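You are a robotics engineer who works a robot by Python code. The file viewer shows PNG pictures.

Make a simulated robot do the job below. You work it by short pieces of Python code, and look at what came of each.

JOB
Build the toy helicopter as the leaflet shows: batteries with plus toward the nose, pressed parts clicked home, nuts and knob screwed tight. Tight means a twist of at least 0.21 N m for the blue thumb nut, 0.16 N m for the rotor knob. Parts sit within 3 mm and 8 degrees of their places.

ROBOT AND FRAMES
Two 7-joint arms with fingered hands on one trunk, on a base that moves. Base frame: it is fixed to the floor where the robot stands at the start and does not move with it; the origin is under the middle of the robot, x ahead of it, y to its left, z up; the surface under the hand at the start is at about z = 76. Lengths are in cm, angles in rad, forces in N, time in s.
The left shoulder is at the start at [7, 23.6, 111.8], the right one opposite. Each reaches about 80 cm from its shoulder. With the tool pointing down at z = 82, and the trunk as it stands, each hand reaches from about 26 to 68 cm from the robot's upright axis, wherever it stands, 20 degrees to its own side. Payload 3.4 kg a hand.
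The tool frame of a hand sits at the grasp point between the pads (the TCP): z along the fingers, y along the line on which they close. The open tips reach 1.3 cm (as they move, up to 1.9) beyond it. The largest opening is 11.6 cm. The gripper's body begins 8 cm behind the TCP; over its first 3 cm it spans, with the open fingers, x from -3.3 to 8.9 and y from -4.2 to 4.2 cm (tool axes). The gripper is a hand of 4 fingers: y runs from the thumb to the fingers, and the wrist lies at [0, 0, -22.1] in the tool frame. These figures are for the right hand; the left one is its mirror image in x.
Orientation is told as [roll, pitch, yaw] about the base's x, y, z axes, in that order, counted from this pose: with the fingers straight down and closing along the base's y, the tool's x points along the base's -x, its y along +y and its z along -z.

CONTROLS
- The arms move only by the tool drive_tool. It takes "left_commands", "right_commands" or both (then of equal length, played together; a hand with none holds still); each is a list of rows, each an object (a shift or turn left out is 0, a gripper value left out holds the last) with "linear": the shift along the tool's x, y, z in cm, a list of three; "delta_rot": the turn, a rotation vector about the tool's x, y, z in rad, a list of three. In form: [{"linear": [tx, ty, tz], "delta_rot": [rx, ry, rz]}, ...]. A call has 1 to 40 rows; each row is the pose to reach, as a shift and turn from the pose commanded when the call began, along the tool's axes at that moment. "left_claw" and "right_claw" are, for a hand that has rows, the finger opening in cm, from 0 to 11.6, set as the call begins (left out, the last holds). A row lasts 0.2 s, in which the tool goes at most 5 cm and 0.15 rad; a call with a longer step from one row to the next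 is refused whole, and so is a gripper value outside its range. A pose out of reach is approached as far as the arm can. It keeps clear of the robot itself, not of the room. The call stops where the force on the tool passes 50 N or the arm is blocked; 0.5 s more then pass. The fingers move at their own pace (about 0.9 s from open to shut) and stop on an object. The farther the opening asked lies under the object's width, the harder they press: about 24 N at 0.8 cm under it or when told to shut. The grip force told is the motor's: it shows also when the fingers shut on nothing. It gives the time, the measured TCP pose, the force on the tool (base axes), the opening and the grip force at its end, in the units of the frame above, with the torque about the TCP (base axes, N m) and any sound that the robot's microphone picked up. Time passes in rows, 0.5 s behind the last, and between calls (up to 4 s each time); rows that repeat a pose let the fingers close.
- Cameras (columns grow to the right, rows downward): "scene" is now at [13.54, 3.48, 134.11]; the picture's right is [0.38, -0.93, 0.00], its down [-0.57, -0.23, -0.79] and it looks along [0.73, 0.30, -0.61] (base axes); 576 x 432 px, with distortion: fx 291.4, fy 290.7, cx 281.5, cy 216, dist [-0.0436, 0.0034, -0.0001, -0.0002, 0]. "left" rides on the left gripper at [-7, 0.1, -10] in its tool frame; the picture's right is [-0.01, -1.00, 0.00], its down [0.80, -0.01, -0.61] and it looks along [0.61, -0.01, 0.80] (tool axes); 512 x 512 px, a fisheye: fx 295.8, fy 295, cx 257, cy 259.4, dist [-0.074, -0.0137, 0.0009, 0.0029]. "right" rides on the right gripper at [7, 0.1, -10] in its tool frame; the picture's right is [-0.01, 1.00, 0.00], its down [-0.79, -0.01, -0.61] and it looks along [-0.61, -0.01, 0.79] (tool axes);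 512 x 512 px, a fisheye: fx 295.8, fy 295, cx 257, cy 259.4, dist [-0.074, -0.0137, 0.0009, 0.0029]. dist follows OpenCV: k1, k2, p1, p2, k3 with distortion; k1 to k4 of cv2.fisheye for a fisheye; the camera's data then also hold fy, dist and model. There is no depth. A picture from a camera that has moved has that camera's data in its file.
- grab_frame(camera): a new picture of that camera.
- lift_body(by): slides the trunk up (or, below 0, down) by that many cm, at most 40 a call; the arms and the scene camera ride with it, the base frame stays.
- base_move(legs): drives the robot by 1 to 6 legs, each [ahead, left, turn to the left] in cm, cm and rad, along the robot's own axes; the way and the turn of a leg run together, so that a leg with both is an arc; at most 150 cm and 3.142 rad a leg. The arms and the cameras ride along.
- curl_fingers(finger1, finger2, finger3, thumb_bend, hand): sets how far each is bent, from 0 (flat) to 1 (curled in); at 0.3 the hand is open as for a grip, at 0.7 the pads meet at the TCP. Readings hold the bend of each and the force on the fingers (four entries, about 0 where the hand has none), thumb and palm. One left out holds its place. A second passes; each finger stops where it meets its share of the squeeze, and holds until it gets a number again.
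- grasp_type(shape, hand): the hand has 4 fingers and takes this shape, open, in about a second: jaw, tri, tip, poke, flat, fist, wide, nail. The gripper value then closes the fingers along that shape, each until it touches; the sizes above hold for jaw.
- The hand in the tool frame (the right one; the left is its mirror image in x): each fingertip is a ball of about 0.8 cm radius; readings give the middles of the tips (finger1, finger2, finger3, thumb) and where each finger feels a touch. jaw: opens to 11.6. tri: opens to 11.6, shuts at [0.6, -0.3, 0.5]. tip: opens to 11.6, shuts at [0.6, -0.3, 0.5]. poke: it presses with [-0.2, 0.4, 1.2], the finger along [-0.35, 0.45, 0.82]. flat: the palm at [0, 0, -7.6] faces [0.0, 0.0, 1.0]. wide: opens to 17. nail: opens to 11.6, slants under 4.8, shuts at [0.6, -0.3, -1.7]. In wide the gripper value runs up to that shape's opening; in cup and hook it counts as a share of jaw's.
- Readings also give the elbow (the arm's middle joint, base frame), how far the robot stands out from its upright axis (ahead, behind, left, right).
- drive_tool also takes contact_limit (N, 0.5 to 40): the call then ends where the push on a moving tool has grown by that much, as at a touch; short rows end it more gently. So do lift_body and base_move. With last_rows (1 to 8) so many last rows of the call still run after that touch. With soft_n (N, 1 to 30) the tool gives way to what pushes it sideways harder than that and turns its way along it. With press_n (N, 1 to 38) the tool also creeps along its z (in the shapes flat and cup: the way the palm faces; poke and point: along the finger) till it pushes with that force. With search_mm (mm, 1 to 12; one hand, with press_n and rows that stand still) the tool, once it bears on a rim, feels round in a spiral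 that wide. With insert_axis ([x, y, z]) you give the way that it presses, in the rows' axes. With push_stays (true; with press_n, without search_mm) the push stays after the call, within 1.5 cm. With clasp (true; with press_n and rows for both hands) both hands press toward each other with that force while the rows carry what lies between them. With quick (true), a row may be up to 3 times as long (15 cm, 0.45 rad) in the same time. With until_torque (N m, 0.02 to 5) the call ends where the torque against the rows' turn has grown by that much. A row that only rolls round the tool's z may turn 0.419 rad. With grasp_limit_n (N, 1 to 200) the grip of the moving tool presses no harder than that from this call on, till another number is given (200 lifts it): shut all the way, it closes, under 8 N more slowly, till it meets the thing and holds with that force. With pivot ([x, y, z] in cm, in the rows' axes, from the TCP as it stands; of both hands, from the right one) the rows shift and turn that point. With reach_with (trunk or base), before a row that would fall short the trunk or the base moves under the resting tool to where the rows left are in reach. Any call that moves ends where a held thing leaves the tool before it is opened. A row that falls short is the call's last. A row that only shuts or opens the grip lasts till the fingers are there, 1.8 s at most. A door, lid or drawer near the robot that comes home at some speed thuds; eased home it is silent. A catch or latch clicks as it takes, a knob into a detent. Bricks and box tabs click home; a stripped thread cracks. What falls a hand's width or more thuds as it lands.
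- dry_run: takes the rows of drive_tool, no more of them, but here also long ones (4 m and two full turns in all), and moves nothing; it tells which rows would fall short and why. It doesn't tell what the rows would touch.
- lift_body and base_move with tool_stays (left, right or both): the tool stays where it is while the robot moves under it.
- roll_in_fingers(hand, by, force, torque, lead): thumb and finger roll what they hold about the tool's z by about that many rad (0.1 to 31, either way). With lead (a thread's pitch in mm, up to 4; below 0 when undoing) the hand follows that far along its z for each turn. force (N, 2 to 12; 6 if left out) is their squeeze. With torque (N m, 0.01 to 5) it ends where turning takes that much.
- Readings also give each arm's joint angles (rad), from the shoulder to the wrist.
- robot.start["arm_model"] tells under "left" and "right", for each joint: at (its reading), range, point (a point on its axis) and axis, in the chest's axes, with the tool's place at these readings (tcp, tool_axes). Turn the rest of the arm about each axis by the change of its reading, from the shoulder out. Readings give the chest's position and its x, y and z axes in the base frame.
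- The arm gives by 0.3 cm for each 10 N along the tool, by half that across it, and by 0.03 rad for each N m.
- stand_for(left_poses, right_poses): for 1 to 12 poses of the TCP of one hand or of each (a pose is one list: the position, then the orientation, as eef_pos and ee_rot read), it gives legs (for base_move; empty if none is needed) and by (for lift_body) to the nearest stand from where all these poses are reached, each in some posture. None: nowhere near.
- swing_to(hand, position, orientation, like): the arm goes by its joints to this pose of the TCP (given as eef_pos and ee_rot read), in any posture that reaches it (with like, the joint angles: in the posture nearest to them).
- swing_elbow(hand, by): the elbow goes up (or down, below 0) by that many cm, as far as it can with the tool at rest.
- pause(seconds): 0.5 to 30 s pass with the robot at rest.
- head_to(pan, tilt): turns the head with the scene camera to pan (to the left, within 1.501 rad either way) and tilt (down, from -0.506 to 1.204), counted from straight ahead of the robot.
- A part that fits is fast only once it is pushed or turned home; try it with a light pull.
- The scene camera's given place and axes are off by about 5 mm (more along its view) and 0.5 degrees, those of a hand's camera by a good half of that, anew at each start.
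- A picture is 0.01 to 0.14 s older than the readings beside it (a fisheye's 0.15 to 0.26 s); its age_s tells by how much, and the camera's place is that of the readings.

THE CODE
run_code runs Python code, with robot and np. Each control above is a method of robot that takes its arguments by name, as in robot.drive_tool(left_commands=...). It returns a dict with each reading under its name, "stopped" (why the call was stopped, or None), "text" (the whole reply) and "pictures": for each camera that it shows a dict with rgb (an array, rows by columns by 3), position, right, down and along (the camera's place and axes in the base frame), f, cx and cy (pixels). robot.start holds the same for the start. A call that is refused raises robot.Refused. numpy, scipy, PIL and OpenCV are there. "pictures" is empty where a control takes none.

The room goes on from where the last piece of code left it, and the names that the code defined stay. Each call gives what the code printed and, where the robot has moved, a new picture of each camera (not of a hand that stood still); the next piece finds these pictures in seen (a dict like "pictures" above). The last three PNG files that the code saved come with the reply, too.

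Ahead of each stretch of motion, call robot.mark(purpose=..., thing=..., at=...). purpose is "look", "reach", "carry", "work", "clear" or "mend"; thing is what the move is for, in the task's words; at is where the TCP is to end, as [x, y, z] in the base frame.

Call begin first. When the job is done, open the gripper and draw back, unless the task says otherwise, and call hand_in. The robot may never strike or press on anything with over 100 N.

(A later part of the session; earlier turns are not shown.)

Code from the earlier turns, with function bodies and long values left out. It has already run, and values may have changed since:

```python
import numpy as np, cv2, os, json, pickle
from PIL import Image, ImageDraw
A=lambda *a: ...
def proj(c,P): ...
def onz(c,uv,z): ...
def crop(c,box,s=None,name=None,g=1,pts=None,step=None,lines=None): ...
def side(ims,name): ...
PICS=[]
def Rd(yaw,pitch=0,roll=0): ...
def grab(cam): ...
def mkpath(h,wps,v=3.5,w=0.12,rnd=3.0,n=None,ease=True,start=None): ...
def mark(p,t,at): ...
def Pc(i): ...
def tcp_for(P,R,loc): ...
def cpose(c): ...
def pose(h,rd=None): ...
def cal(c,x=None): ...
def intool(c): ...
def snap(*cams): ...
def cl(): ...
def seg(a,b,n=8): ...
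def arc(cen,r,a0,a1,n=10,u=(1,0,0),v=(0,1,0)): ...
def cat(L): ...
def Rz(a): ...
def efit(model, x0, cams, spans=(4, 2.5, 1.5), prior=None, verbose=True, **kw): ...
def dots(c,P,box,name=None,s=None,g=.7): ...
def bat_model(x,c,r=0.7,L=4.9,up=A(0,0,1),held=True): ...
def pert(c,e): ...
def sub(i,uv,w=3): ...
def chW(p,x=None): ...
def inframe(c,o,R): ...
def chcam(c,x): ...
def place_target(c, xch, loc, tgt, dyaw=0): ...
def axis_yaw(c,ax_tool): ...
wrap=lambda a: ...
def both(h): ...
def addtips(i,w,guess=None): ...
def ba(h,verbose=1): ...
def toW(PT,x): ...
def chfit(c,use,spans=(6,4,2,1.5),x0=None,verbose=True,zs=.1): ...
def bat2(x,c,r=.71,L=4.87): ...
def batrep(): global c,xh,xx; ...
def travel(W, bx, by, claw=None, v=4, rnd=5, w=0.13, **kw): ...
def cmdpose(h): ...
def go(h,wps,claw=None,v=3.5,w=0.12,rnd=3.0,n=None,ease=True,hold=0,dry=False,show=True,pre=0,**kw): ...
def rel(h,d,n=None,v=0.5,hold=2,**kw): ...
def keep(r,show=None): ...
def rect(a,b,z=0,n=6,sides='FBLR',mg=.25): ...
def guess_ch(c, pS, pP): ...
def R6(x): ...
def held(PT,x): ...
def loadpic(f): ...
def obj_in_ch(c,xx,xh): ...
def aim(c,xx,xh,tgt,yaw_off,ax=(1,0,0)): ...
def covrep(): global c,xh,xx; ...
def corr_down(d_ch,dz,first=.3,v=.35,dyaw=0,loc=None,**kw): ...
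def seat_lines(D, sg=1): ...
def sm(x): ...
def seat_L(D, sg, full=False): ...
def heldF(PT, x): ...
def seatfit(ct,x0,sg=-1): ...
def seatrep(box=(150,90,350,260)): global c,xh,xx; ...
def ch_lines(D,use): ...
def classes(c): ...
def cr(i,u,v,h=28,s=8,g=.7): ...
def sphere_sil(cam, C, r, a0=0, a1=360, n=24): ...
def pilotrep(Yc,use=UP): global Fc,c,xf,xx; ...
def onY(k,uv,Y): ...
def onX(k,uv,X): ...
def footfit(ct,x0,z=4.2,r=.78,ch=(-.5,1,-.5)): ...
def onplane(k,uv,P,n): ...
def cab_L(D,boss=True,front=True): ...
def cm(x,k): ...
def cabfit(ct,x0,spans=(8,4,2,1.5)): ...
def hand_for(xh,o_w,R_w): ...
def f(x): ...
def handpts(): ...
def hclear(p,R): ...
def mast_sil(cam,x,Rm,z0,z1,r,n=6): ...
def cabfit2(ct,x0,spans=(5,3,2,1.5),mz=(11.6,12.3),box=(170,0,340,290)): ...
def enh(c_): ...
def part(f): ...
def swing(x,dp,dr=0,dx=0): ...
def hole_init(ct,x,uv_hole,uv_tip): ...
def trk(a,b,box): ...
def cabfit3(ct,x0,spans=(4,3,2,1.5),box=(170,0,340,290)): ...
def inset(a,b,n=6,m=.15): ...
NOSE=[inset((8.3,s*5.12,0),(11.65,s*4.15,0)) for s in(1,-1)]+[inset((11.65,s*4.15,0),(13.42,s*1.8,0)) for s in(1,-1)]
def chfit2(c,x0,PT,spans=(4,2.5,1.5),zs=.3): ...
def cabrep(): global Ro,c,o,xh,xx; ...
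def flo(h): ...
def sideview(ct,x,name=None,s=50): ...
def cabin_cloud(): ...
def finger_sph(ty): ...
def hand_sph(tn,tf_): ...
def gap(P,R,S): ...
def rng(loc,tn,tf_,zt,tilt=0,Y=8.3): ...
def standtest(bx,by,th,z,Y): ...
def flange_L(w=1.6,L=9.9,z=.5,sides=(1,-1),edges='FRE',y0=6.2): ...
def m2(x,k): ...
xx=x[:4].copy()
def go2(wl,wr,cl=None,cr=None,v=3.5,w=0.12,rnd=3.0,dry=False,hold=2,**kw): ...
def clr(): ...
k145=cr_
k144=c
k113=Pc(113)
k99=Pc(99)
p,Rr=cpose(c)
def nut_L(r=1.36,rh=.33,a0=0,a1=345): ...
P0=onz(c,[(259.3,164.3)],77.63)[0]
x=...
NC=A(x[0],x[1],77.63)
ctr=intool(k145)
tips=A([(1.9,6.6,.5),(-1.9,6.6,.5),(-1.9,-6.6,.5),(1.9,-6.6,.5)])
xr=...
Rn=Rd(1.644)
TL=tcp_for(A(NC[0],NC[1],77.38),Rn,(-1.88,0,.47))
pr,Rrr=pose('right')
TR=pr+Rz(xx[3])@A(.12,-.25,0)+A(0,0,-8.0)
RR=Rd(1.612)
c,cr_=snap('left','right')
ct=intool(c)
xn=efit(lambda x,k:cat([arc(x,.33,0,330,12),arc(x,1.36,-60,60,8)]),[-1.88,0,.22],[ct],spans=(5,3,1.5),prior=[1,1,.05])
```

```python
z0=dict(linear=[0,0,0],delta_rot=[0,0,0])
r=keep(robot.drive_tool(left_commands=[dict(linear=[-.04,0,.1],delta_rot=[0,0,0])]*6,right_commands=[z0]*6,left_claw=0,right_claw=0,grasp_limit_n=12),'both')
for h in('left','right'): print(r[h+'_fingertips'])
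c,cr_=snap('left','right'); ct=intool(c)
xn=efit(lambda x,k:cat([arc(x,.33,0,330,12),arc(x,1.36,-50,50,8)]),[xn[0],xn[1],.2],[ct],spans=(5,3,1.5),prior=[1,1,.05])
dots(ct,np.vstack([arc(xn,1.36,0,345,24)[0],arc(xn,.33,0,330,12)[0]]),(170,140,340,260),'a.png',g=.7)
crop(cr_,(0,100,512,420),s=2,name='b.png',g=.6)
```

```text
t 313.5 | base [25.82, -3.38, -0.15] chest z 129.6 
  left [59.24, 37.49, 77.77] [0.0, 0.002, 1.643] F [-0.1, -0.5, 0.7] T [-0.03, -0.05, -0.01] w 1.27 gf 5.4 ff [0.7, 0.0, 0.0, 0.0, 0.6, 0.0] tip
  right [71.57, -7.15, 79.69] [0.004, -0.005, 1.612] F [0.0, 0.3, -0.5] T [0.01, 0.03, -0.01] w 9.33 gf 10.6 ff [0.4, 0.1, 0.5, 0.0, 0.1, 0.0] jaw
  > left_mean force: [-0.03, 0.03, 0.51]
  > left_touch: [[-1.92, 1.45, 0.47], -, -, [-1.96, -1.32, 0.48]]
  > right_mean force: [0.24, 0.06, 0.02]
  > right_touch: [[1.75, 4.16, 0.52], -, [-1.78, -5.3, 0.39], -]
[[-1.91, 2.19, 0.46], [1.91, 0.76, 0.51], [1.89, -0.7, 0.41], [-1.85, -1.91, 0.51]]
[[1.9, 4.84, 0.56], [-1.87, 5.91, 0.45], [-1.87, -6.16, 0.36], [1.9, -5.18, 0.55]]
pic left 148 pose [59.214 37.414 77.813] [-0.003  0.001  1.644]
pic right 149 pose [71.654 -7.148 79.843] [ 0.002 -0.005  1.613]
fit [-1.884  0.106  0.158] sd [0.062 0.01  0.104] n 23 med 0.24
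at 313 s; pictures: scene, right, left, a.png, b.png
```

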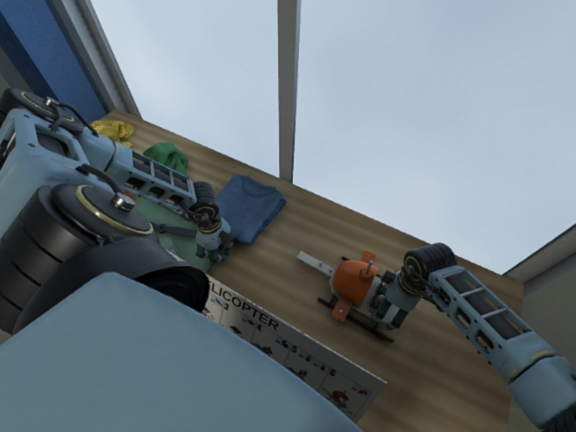

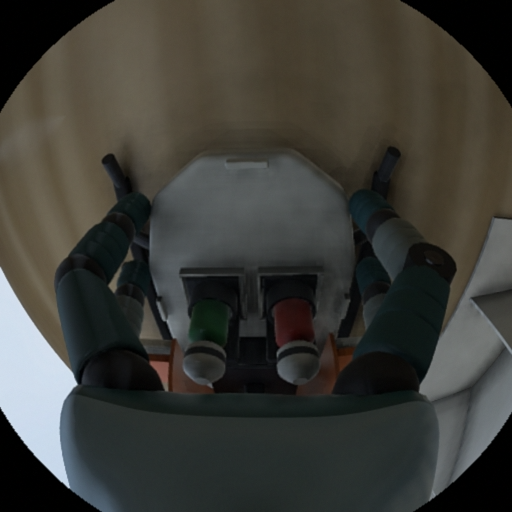

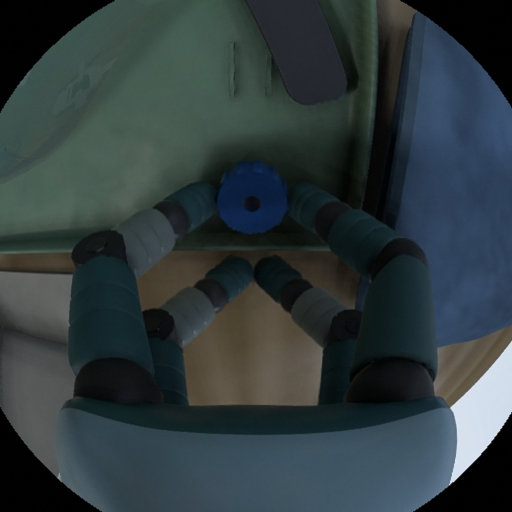

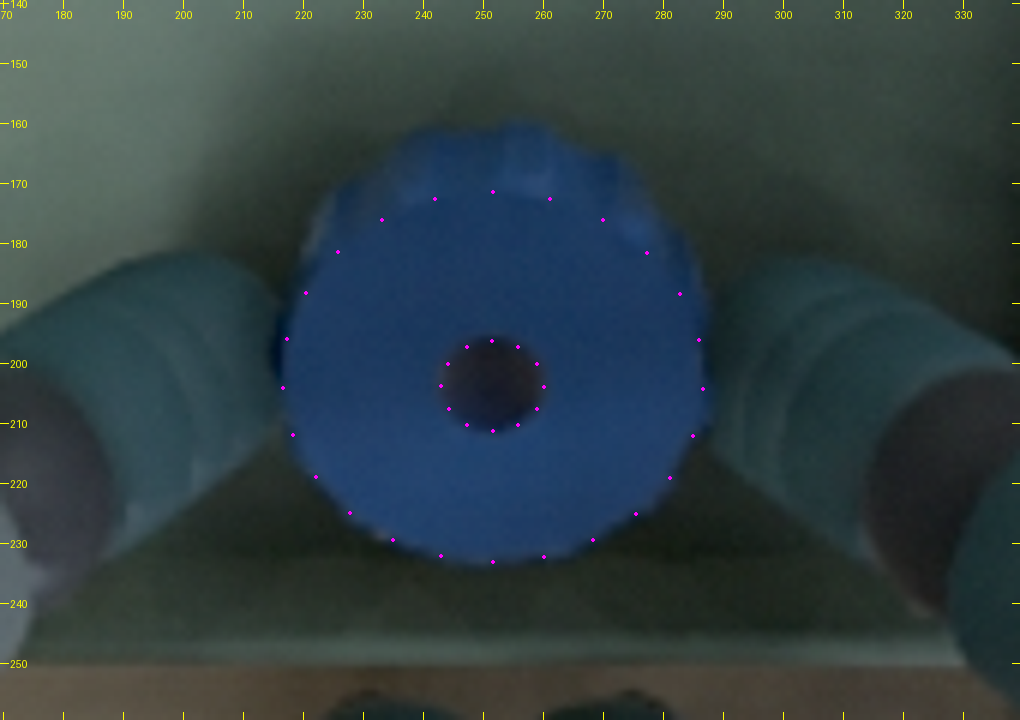

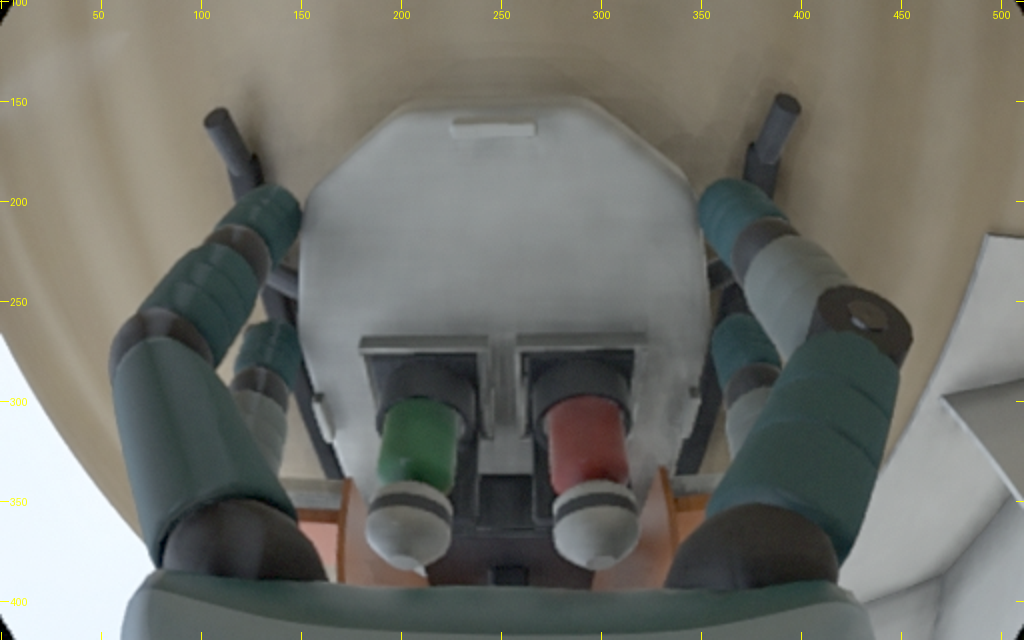

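```python
p,Rr=pose('left'); Rn=Rd(xx[3]+np.pi/2); T=tcp_for(chW((-.1,9.55,1.2)),Rn,(1.9,0,1.4)); print(T)
mark('mend','cabin',T)
W=[(p+A(0,0,3),Rr),(A(63,31,87),Rd(1.3)),(A(81,14,88),Rd(.25)),(T+A(0,0,4),Rn),(T+A(0,0,1.4),Rn)]
r=go('left',W,v=3.5,rnd=2.5,dry=True)
if 'every row' in r['text']:
    r=go('left',W,v=3.5,rnd=2.5,pre=2,hold=2,show=False); keep(r,'both'); print(cl(),r['left_joint angles'])
    c,cr_=snap('left','right'); crop(c,(0,60,512,420),s=2,name='a.png',g=.7)
```

```text
[82.907  3.116 82.179]
dry 18 every row is in reach
t 318.3 | base [25.82, -3.38, -0.15] chest z 129.37 
  left [82.98, 3.33, 83.36] [-0.002, 0.005, 0.05] F [0.7, -0.7, -0.3] T [0.04, -0.06, 0.02] w 1.29 gf 5.2 ff [6.1, 0.0, 0.0, 0.0, 6.1, 0.0] tip
  right [71.6, -7.17, 79.68] [0.004, -0.006, 1.612] F [0.1, -0.8, 0.8] T [0.01, -0.03, 0.04] w 8.9 gf 11.8 ff [9.9, 10.0, 9.9, 0.1, 10.2, 0.1] jaw
  > left_mean force: [0.24, -0.2, -0.32]
  > left_touch: [[-1.73, 1.5, 0.54], -, -, [-1.92, -1.2, 0.54]]
  > right_mean force: [0.39, -0.43, 0.05]
  > right_touch: [[1.67, 4.24, 0.47], [-1.83, 5.09, 0.54], [-1.92, -5.25, 0.38], [1.68, -4.45, 0.5]]
17.9 [1.037, 0.311, -1.405, 0.908, -1.972, 1.258, -0.754]
pic left 150 pose [83.126  3.153 83.462] [-0.002  0.004  0.051]
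pic right 151 pose [71.688 -7.169 79.839] [ 0.002 -0.006  1.614]
at 318 s; pictures: scene, right, left, a.png
```

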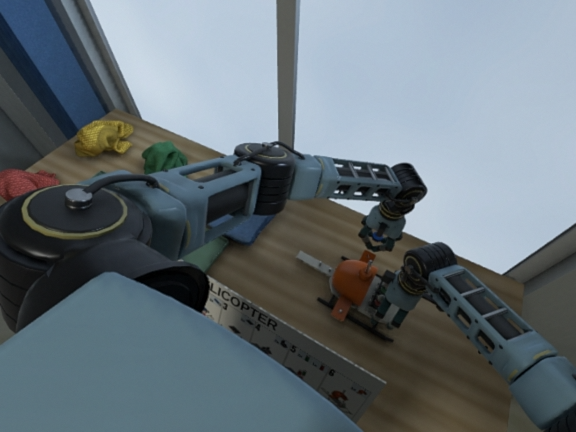

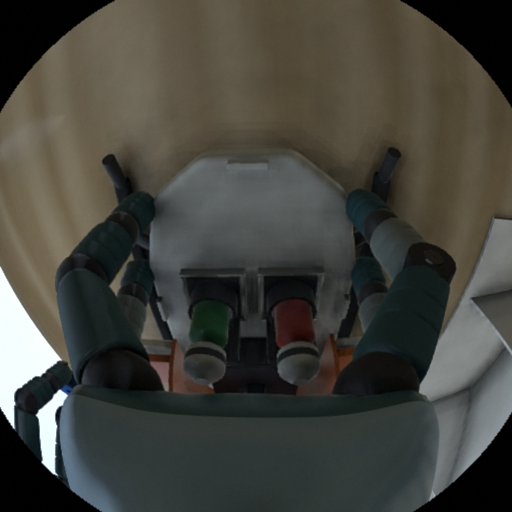

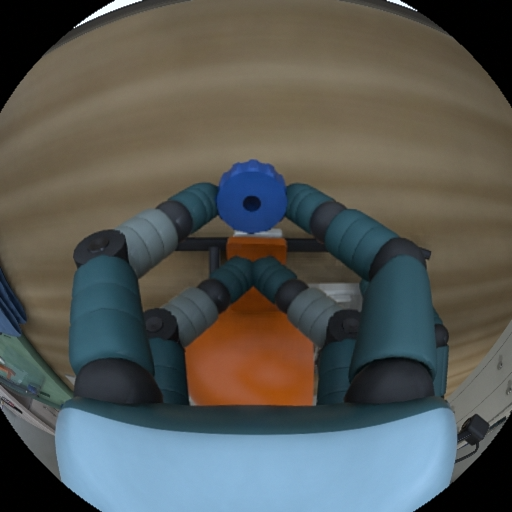

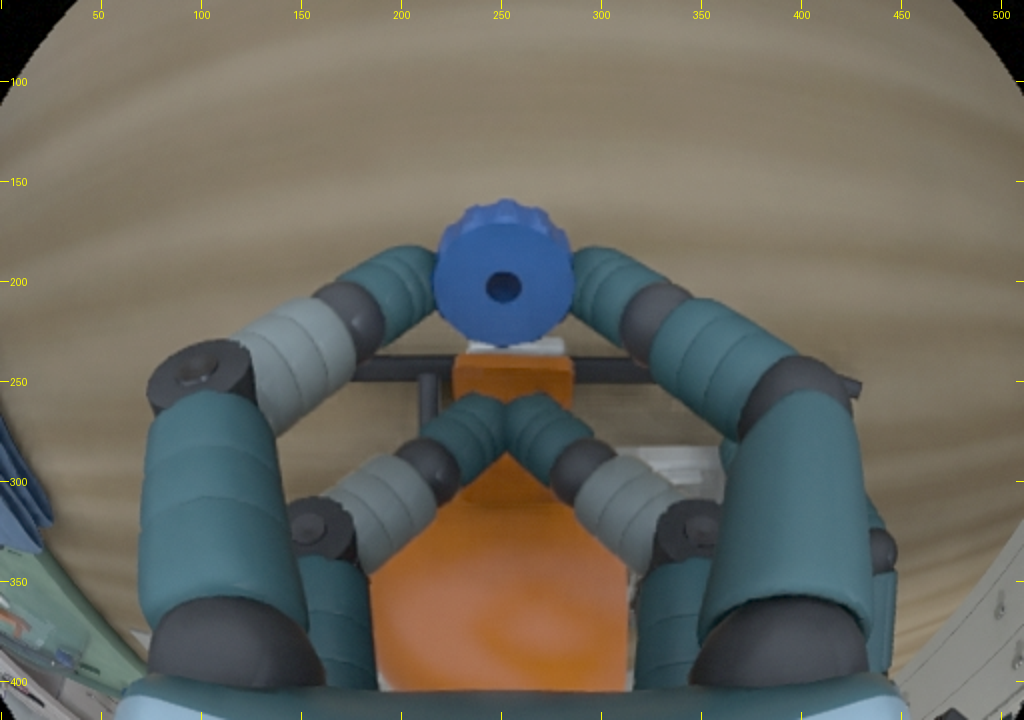

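```python
k150=c; p,Rr=cpose(c); ct=intool(c)
crop(c,(215,215,300,270),name='a.png',g=.7)
zt=p[2]-xx[2]
print('TCP over plate',zt,'outrigger end top edge',onz(ct,[(233,233.5),(282,233.5)],zt),'flange top corners',onz(ct,[(226,243),(286.3,243)],zt-1.2))
print('TCP in chassis',(p-xx[:3])@Rz(xx[3]))
```

```text
TCP over plate 3.8833995056319566 outrigger end top edge [[ 1.901  1.202  3.883]
 [ 1.885 -1.551  3.883]] flange top corners [[ 1.722  1.489  2.683]
 [ 1.704 -1.681  2.683]]
TCP in chassis [-0.127 11.67   3.883]
at 318 s; pictures: a.png
```

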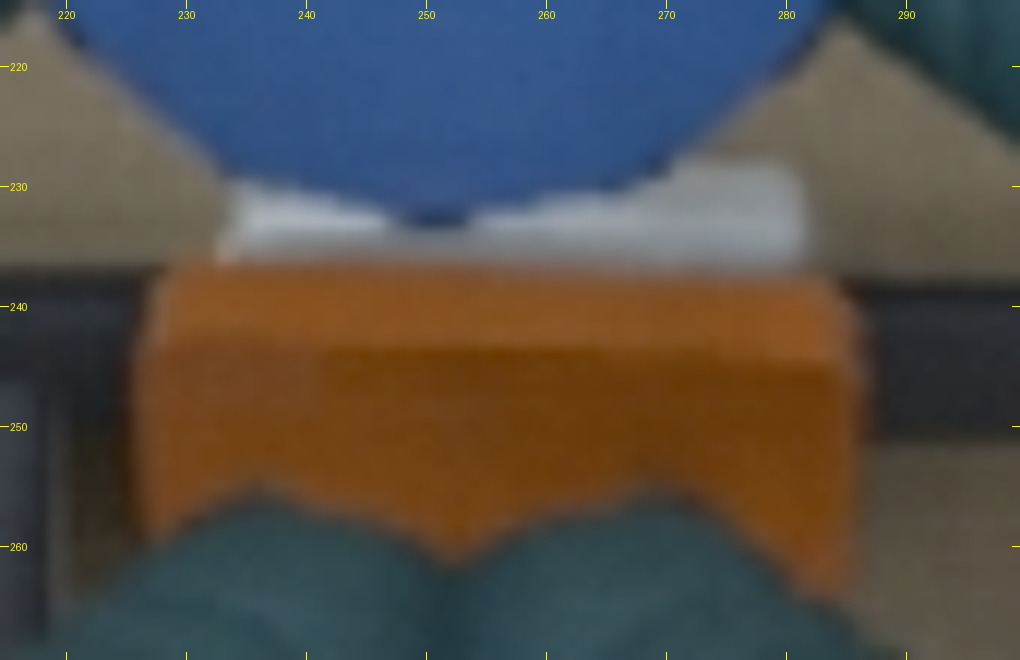

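```python
import inspect
snap('left','scene','right')
n=len(PICS); print(n)
cl_,cs_,cr_=Pc(n-3),Pc(n-2),Pc(n-1)
print([ (PICS[i]['cam'],PICS[i]['id']) for i in range(n-5,n)])
crop(cl_,(106,130,406,400),name='a.png')
crop(cs_,(300,130,500,300),name='b.png')
Image.fromarray(cs_['rgb']).save('c.png')
```

```text
pic left 150 pose [83.126  3.153 83.462] [-0.002  0.004  0.051]
pic scene 152
pic right 151 pose [71.688 -7.169 79.839] [ 0.002 -0.006  1.614]
153
[('left', 148), ('right', 149), ('left', 150), ('right', 151), ('scene', 152)]
at 318 s; pictures: a.png, b.png, c.png
```

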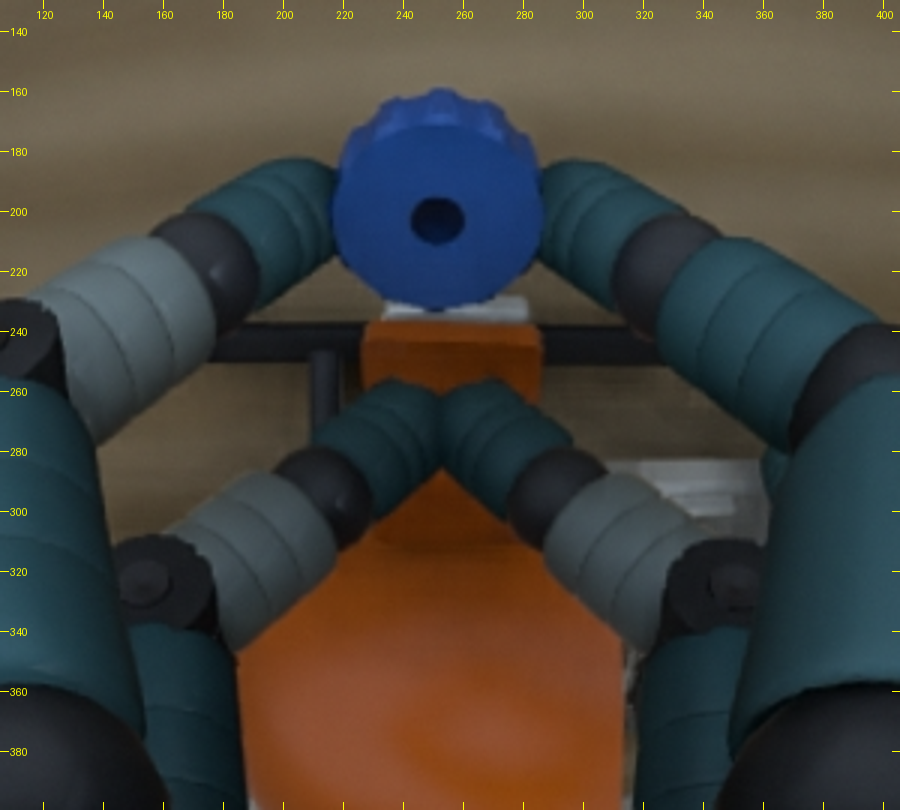

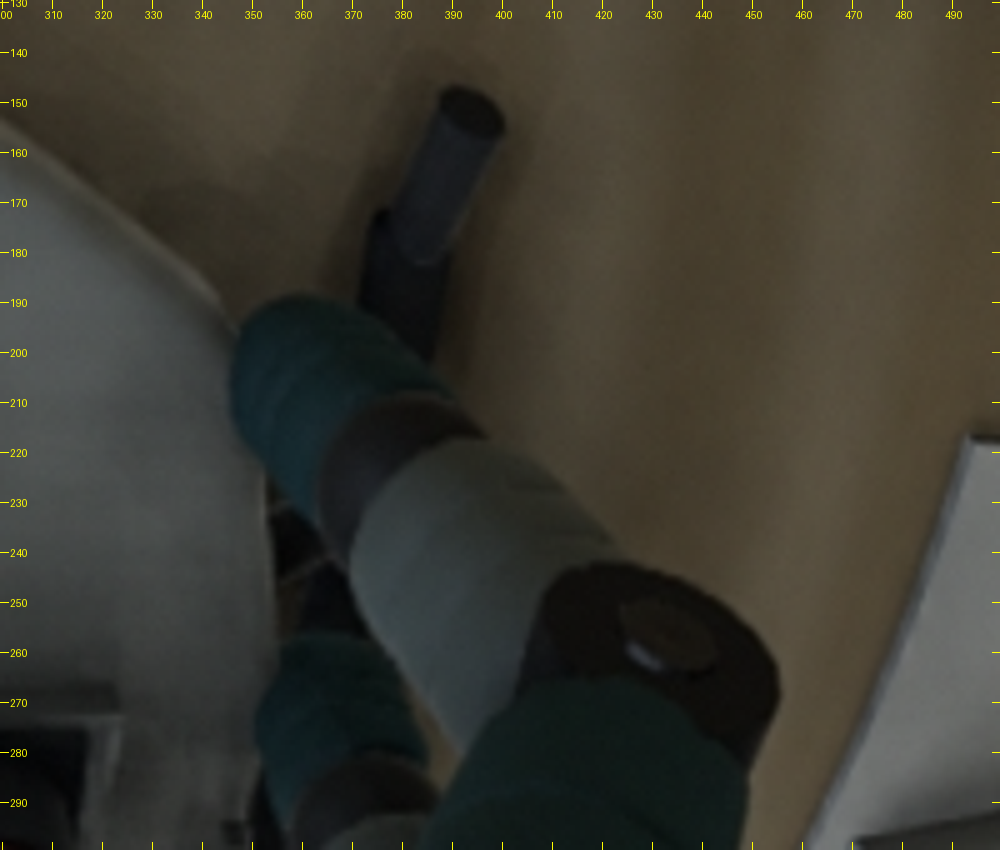

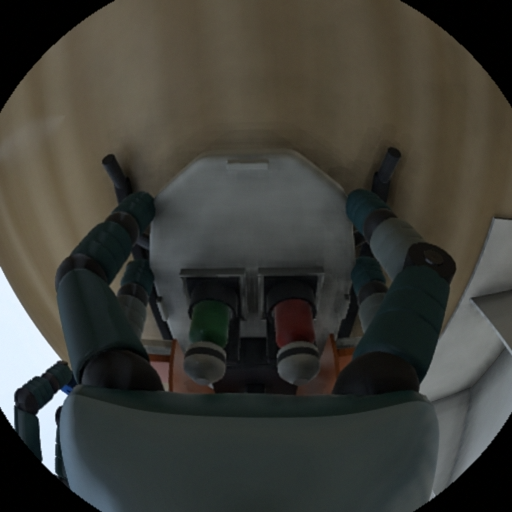

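```python
def last(cam):
    for i in range(len(PICS)-1,-1,-1):
        if PICS[i]['cam']==cam: return Pc(i)
cs_=last('scene'); cr_=last('right'); cl_=last('left')
Image.fromarray(cs_['rgb']).resize((1152,864),Image.BICUBIC).save('a.png')
crop(cr_,(110,300,400,420),name='b.png',g=.6)
print(proj(cs_,chW(A(0,8.3,1),xx)),proj(cs_,chW(A(0,-8.3,1),xx)))
```

```text
[364.162 254.383] [337.051 307.29 ]
at 318 s; pictures: a.png, b.png
```

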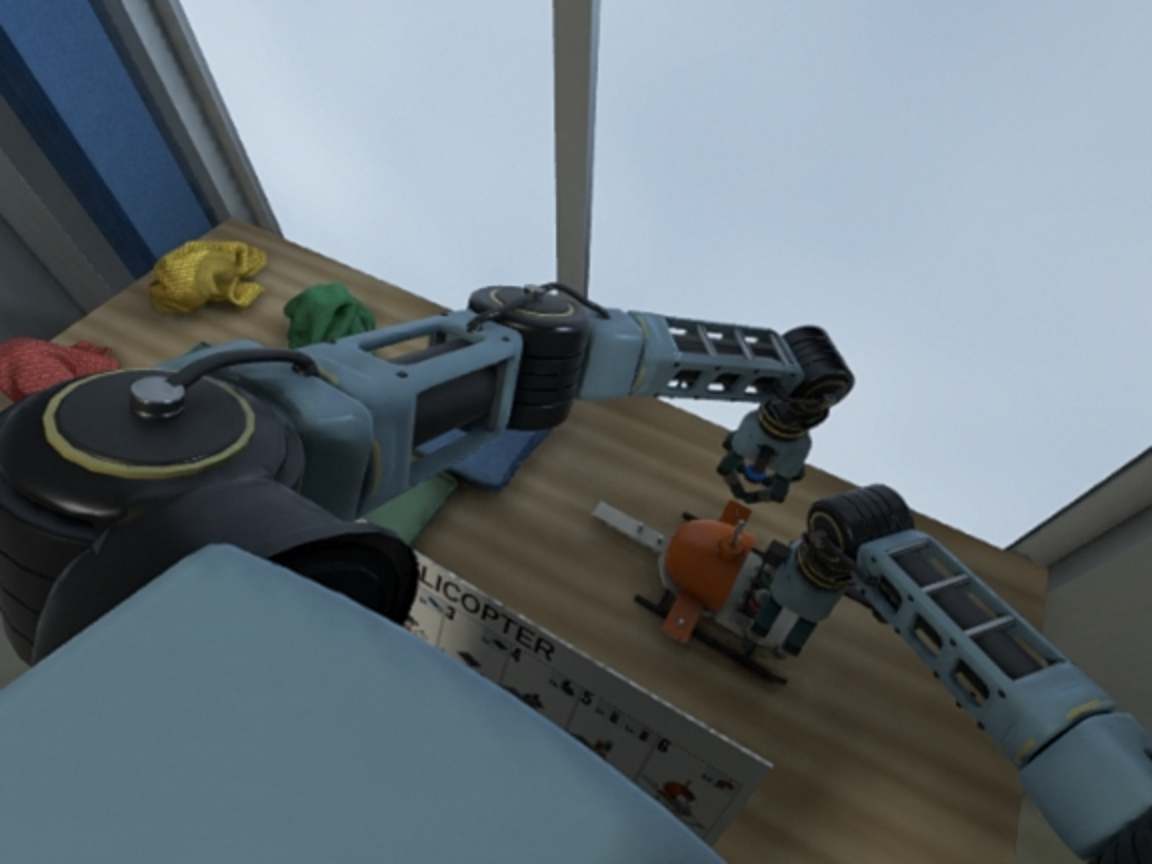

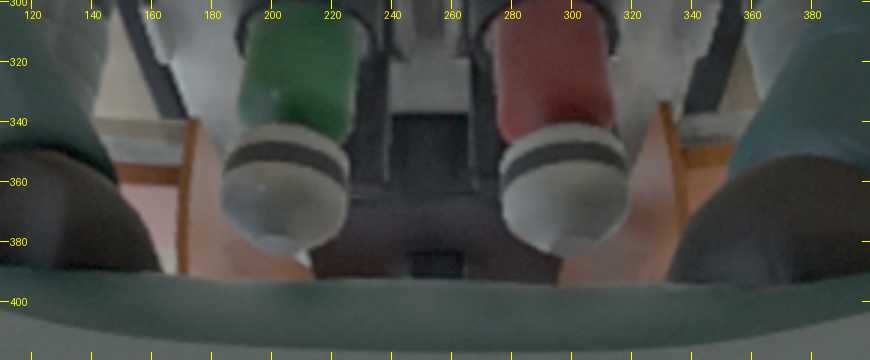

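```python
p,R=pose('left'); print(p, R@A(1,0,0))
tgt=p+R@A(.22,-.08,0)
mark('mend','cabin: ease the port flange down its stud',tgt+A(0,0,-1.9))
r=go('left',[(tgt+A(0,0,-.6),R),(tgt+A(0,0,-2.0),R)],v=.25,rnd=0,ease=False,hold=1,contact_limit=2.5)
snap('left','right')
side([crop(last('left'),(180,150,340,320),s=4),crop(last('right'),(130,320,200,390),s=8,g=.6)],'a.png')
```

```text
[83.126  3.153 83.462] [-0.999 -0.051  0.004]
t 320.7 | base [25.82, -3.38, -0.15] chest z 129.37 | STOP: stopped in row 9 (left hand): the force on the tool changed by as much as was asked; the commanded pose now li
  left [82.91, 3.0, 81.93] [-0.004, 0.005, 0.05] F [-1.1, 0.5, 0.6] T [-0.03, 0.01, 0.0] w 1.31 gf 8.0 ff [7.7, 0.0, 0.1, 0.1, 7.7, 0.0] tip
    tips [[-1.92, 2.01, 0.43], [1.88, 0.61, 0.42], [1.87, -0.49, 0.38], [-1.77, -1.73, 0.55]] q [1.021, 0.276, -1.41, 0.841, -1.974, 1.225, -0.777] elb [60.36, 20.14, 115.59]
  > left_touch: [[-1.83, 1.57, 0.53], -, -, [-1.9, -1.22, 0.48]]
  > right_touch: [[1.68, 4.15, 0.53], [-1.91, 5.14, 0.49], [-1.94, -5.26, 0.48], [1.73, -4.35, 0.47]]
pic left 153 pose [82.968  3.036 81.986] [-0.004  0.006  0.05 ]
pic right 154 pose [71.672 -7.166 79.844] [ 0.003 -0.005  1.614]
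at 321 s; pictures: scene, left, a.png
```

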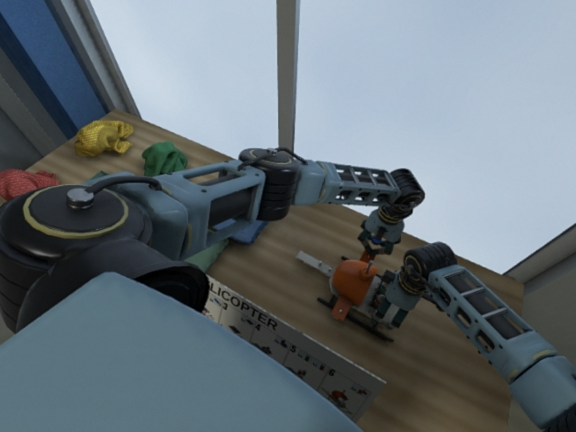

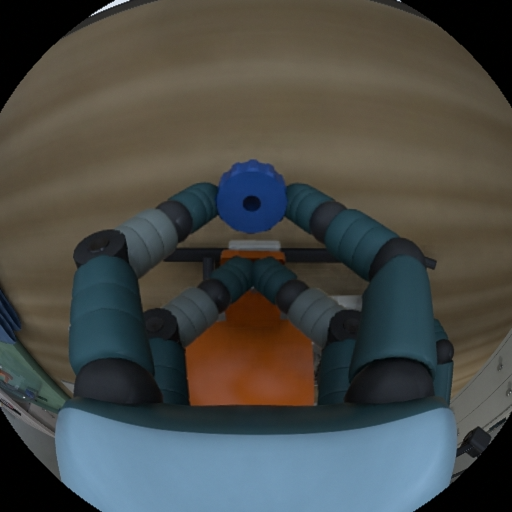

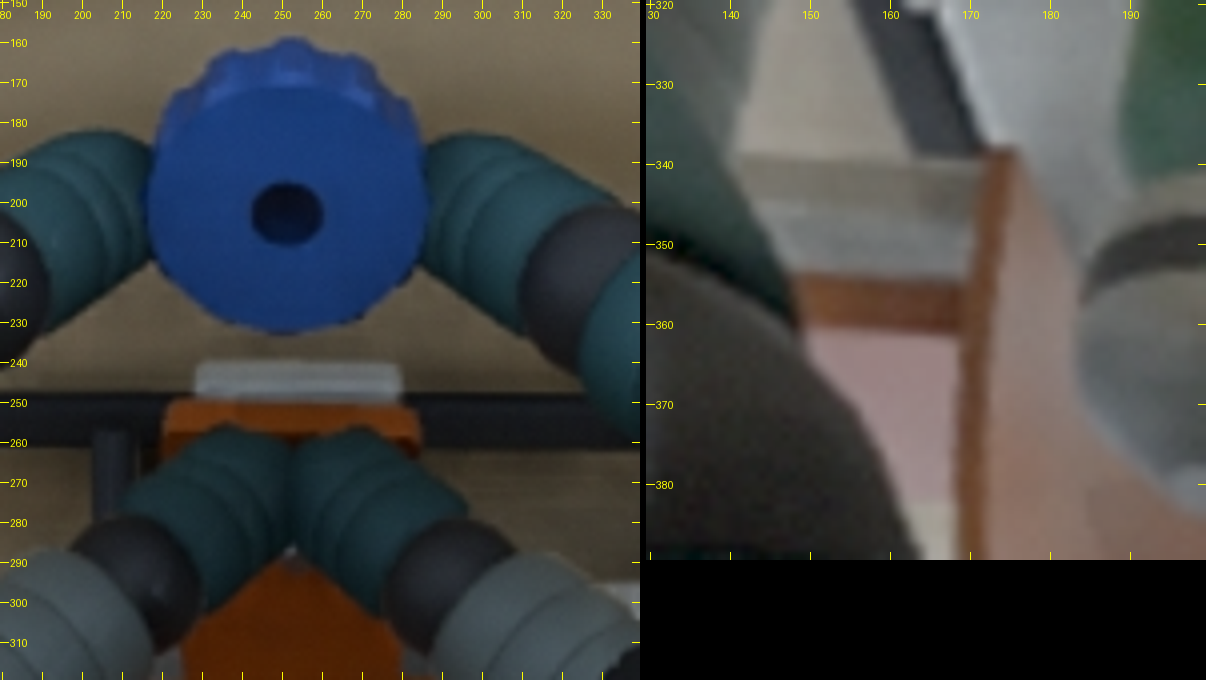

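```python
p,R=pose('left')
mark('mend','cabin: ease the port flange down its stud',p+R@A(0,-.3,.45))
rows=[dict(linear=[0,y,0]) for y in (0,0,-.08,-.16,-.24,-.32,-.32,-.32)]
r=keep(robot.drive_tool(left_commands=rows,press_n=4),'both')
snap('left','right')
side([crop(last('left'),(180,150,340,320),s=4),crop(last('right'),(130,320,200,390),s=8,g=.6)],'a.png')
```

```text
t 322.8 | base [25.82, -3.38, -0.15] chest z 129.37 
  left [83.04, 2.65, 81.61] [-0.002, 0.005, 0.05] F [-0.4, 1.1, -0.1] T [-0.03, -0.03, -0.03] w 1.25 gf 5.6 ff [5.8, 0.0, 0.1, 0.1, 5.9, 0.0] tip
  right [71.59, -7.17, 79.69] [0.005, -0.005, 1.612] F [0.8, -0.7, 0.4] T [-0.01, 0.0, 0.03] w 8.93 gf 11.9 ff [10.8, 9.5, 10.0, 0.0, 10.3, 0.0] jaw
  > left_mean force: [0.18, -0.15, -0.14]
  > left_touch: [[-1.8, 1.39, 0.51], -, -, [-1.88, -1.27, 0.57]]
  > right_mean force: [0.38, -0.01, 0.08]
  > right_touch: [[1.72, 4.21, 0.53], [-1.86, 5.12, 0.56], [-1.91, -5.38, 0.42], [1.65, -4.44, 0.5]]
pic left 155 pose [83.108  2.687 81.668] [-0.002  0.005  0.052]
pic right 156 pose [71.679 -7.17  79.842] [ 0.003 -0.005  1.613]
at 323 s; pictures: scene, left, a.png
```

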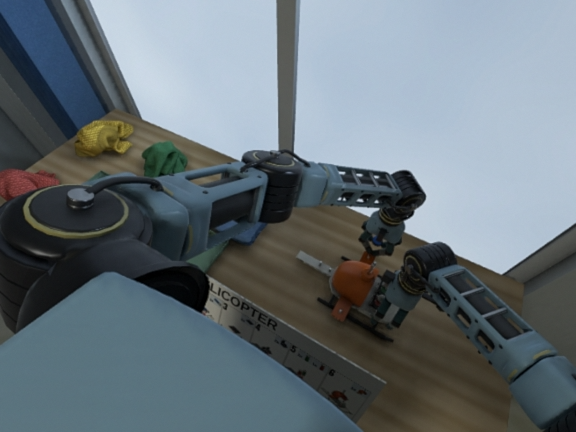

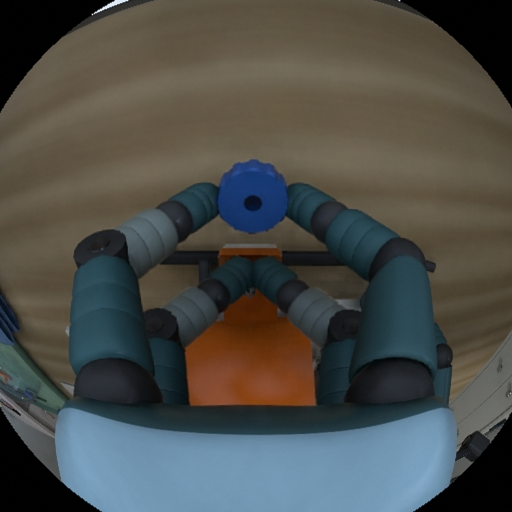

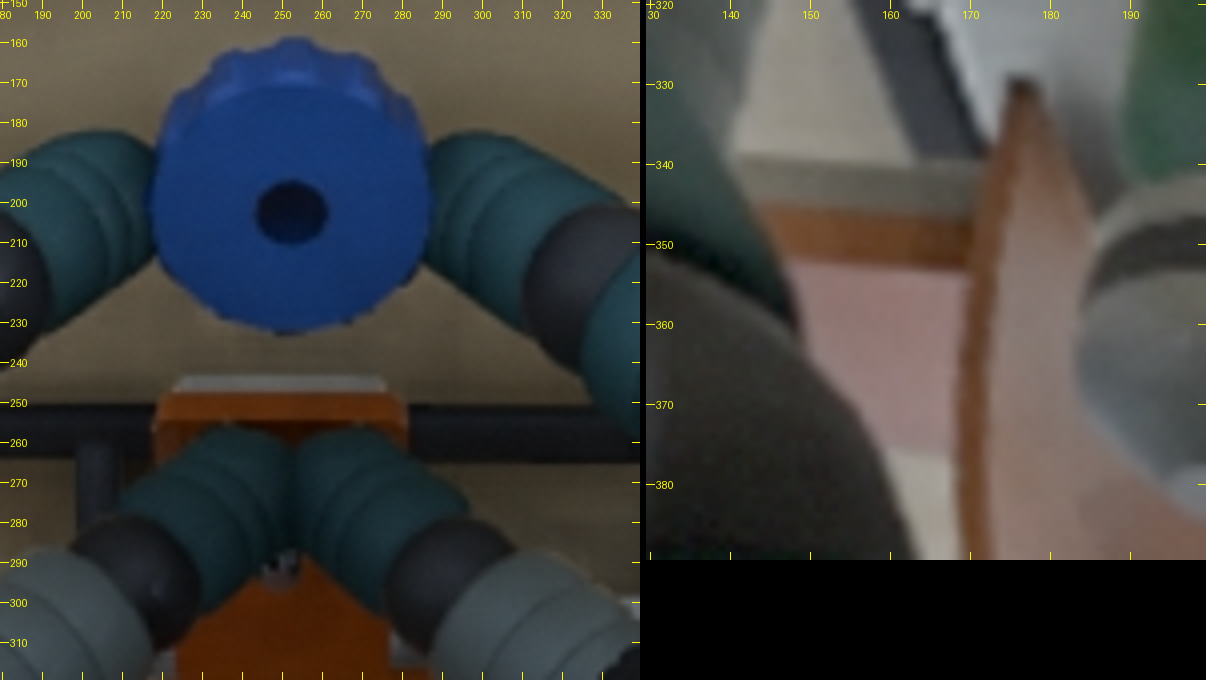

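```python
Rc=Rz(xx[3])
def toC(p,R): return Rc.T@(A(p)-xx[:3]),Rc.T@R
def rsph():
    p,R=pose('right'); S=hand_sph(5.6,4.8).copy(); S[:,0]*=-1
    return np.c_[p+S[:,:3]@R.T,S[:,3]]
def gapW(p,R,tn=1.9,tf_=.6,nut=None):
    S=hand_sph(tn,tf_)
    if nut is not None: S=np.vstack([S,[nut[0],nut[1],nut[2]+.7,1.6]])
    P,Rr=toC(p,R); g1=gap(P,Rr,S)
    W=p+S[:,:3]@R.T; RS=rsph()
    g2=(np.linalg.norm(W[:,None]-RS[None,:,:3],axis=2)-S[:,3][:,None]-RS[:,3][None]).min()
    return round(g1,1),round(g2,1)
print(xn)
stS=chW(A(-.05,-8.3,1.8),xx); stP=chW(A(-.05,8.3,1.8),xx); print(stS,stP)
for a in range(-70,71,10):
    R=Rd(.05+np.radians(a)); 
    print(a,[gapW(stS+A(0,0,h)-R@A(xn[:3]),R) for h in(1.33,.6,0.05)])
print(finger_sph(1.9))
```

```text
[-1.884  0.106  0.158]
[63.183  2.111 81.379] [79.763  2.913 81.379]
-70 [(np.float64(0.3), np.float64(1.1)), (np.float64(-0.1), np.float64(1.0)), (np.float64(-0.3), np.float64(1.0))]
-60 [(np.float64(0.6), np.float64(1.0)), (np.float64(0.3), np.float64(0.9)), (np.float64(0.1), np.float64(0.9))]
-50 [(np.float64(1.0), np.float64(1.0)), (np.float64(0.7), np.float64(0.8)), (np.float64(0.6), np.float64(0.8))]
-40 [(np.float64(1.5), np.float64(1.1)), (np.float64(1.3), np.float64(1.0)), (np.float64(1.2), np.float64(1.0))]
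-30 [(np.float64(1.3), np.float64(1.6)), (np.float64(1.3), np.float64(1.5)), (np.float64(1.3), np.float64(1.5))]
-20 [(np.float64(0.9), np.float64(2.5)), (np.float64(0.9), np.float64(2.4)), (np.float64(0.9), np.float64(2.4))]
-10 [(np.float64(1.0), np.float64(3.2)), (np.float64(1.0), np.float64(3.1)), (np.float64(1.0), np.float64(3.0))]
0 [(np.float64(0.9), np.float64(2.9)), (np.float64(0.9), np.float64(2.6)), (np.float64(0.9), np.float64(2.4))]
10 [(np.float64(1.4), np.float64(2.5)), (np.float64(1.4), np.float64(2.2)), (np.float64(1.4), np.float64(2.1))]
20 [(np.float64(2.0), np.float64(2.3)), (np.float64(1.8), np.float64(2.0)), (np.float64(1.7), np.float64(1.9))]
30 [(np.float64(1.4), np.float64(2.2)), (np.float64(1.2), np.float64(2.1)), (np.float64(1.0), np.float64(2.0))]
40 [(np.float64(0.9), np.float64(2.4)), (np.float64(0.6), np.float64(2.3)), (np.float64(0.4), np.float64(2.3))]
50 [(np.float64(0.5), np.float64(2.2)), (np.float64(0.2), np.float64(1.9)), (np.float64(-0.1), np.float64(1.7))]
60 [(np.float64(0.2), np.float64(1.8)), (np.float64(-0.2), np.float64(1.5)), (np.float64(-0.4), np.float64(1.3))]
70 [(np.float64(-0.0), np.float64(1.5)), (np.float64(-0.4), np.float64(1.3)), (np.float64(-0.7), np.float64(1.2))]
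[[ 2.     0.5    0.8  ]
 [ 2.132  0.279  0.811]
 [ 2.264  0.057  0.823]
 [ 2.396 -0.164  0.834]
 [ 2.529 -0.386  0.846]
 [ 2.661 -0.607  0.857]
 [ 2.793 -0.829  0.869]
 [ 2.925 -1.05   0.88 ]
 [ 2.925 -1.05   0.88 ]
 [ 3.13  -1.436  0.904]
 [ 3.335 -1.821  0.929]
 [ 3.541 -2.207  0.953]
 [ 3.746 -2.593  0.977]
 [ 3.951 -2.979  1.001]
 [ 4.156 -3.364  1.026]
 [ 4.362 -3.75   1.05 ]
 [ 4.362 -3.75   1.05 ]
 [ 4.124 -4.357  1.064]
 [ 3.887 -4.964  1.079]
 [ 3.649 -5.571  1.093]
 [ 3.412 -6.179  1.107]
 [ 3.175 -6.786  1.121]
 [ 2.937 -7.393  1.136]
 [ 2.7   -8.     1.15 ]]
at 323 s; pictures: none, as the robot has not moved
```

```python
def chk(wps,v=3.0,w=.12,rnd=3,**k):
    P=mkpath('left',wps,v,w,rnd,start=cmdpose('left'))
    return [tuple(float(x) for x in gapW(p_,R_,**k)) for p_,R_ in P]
R0=Rd(.05); R1=Rd(.05+np.radians(30))
p,R=pose('left')
Pend=stS+A(0,0,1.33+4.8)-R1@A(xn[:3])
W=[(p+A(0,0,4),R0),(chW(A(-3.5,8,11),xx),R0),(chW(A(-4,0,12.5),xx),Rd(.05+.15)),(chW(A(-3,-7,11.5),xx),Rd(.05+.4)),(Pend,R1)]
print(chk(W,nut=xn)); go('left',W,v=3,dry=True); print(Pend)
```

```text
[(4.5, 4.8), (4.4, 5.6), (4.1, 5.4), (4.1, 5.7), (3.6, 5.9), (1.9, 5.2), (1.4, 4.9), (1.4, 5.0), (1.3, 4.9), (2.1, 4.7), (3.0, 3.6), (3.1, 2.7), (3.1, 2.5)]
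dry 13 every row is in reach
[61.715  0.925 87.667]
at 323 s; pictures: scene
```

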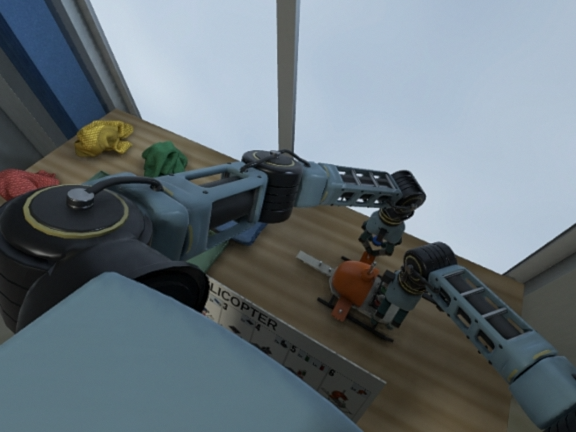

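```python
W=[(p+A(0,0,4),R0),(chW(A(-4,8.5,11.5),xx),R0),(chW(A(-5,0,13.2),xx),Rd(.05+.15)),(chW(A(-3.8,-7.5,12),xx),Rd(.05+.4)),(Pend,R1)]
print(chk(W,nut=xn))
mark('carry','blue thumb nut to the starboard stud',Pend)
r=go('left',W,v=3,hold=2); print(cl())
snap('left','scene'); c=last('left')
crop(c,(156,100,356,300),name='a.png',pts=[stS,stS-A(0,0,1.3)])
```

```text
[(4.5, 4.8), (4.5, 5.7), (4.4, 5.7), (4.7, 6.3), (4.7, 6.7), (3.2, 6.2), (2.5, 5.9), (2.8, 5.9), (2.2, 5.8), (2.6, 5.8), (3.0, 5.4), (3.4, 3.9), (3.2, 2.8), (3.1, 2.5)]
t 326.0 | base [25.82, -3.38, -0.15] chest z 129.36 
  left [61.58, 1.02, 87.73] [0.007, 0.0, 0.62] F [-0.7, -0.2, -0.4] T [-0.01, 0.02, 0.01] w 1.35 gf 5.8 ff [5.6, 0.0, 0.0, 0.0, 5.6, 0.0] tip
    tips [[-1.92, 2.01, 0.43], [1.9, 0.74, 0.43], [1.87, -0.49, 0.38], [-1.87, -1.87, 0.49]] q [0.843, 0.656, -1.454, 1.986, -2.231, 1.499, 0.522] elb [56.19, 30.76, 114.43]
  > left_mean force: [0.28, -0.19, -0.52]
  > left_touch: [[-1.85, 1.46, 0.46], -, -, [-1.87, -1.24, 0.48]]
  > right_touch: [[1.76, 4.15, 0.51], [-1.91, 5.01, 0.5], [-1.88, -5.32, 0.46], [1.66, -4.35, 0.5]]
14.6
pic left 157 pose [61.624  1.249 87.616] [ 0.007 -0.002  0.571]
pic scene 158
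at 326 s; pictures: scene, left, a.png
```

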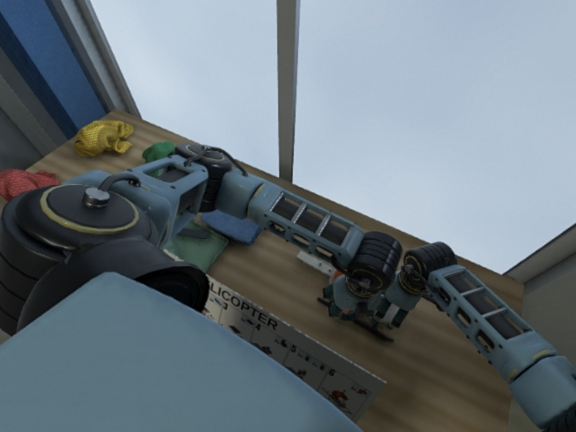

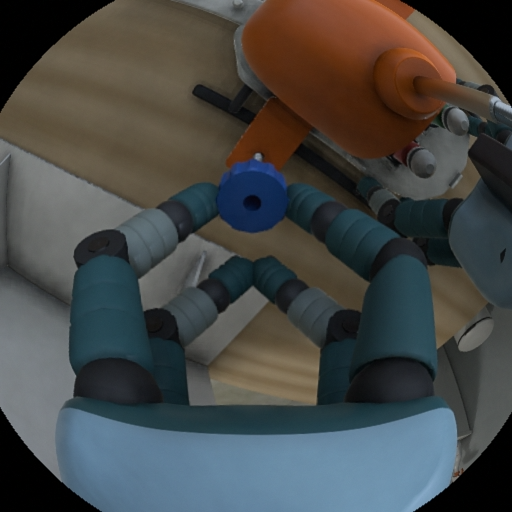

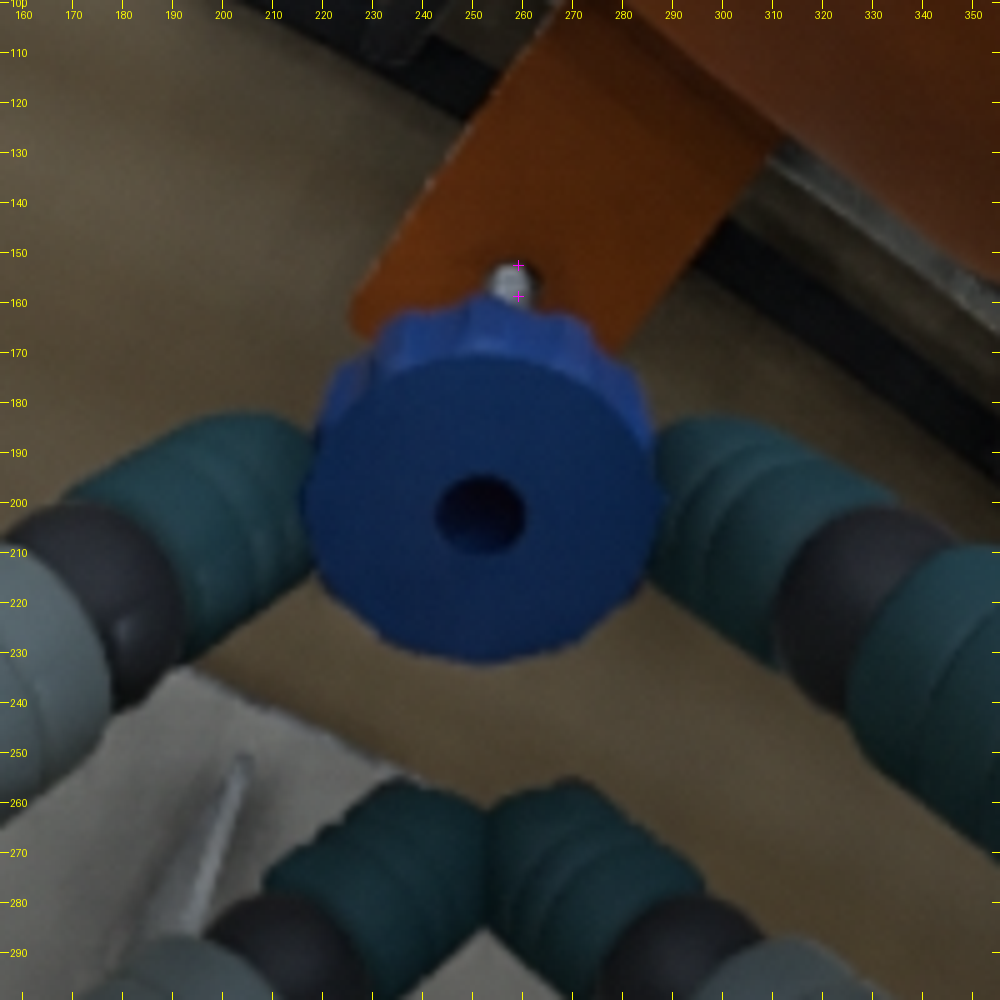

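```python
c=grab('left'); c=last('left'); print(c.get('age_s'), cpose(c))
crop(c,(215,120,295,200),name='a.png',pts=[stS,stS-A(0,0,1.3)],g=.7,step=5)
ct=intool(c)
nutL=[A([(xn[0]+rr*np.cos(t),xn[1]+rr*np.sin(t),zz) for t in np.linspace(0,2*np.pi,30)]) for rr,zz in((.33,xn[2]),(1.38,xn[2]),(1.4,xn[2]+1.33))]
crop(ct,(205,150,300,245),name='b.png',lines=nutL,g=.6,step=5)
```

```text
0.232 (array([61.624,  1.249, 87.616]), array([[-0.813, -0.582, -0.002],
       [-0.582,  0.813,  0.007],
       [-0.003,  0.007, -1.   ]]))
at 326 s; pictures: a.png, b.png
```

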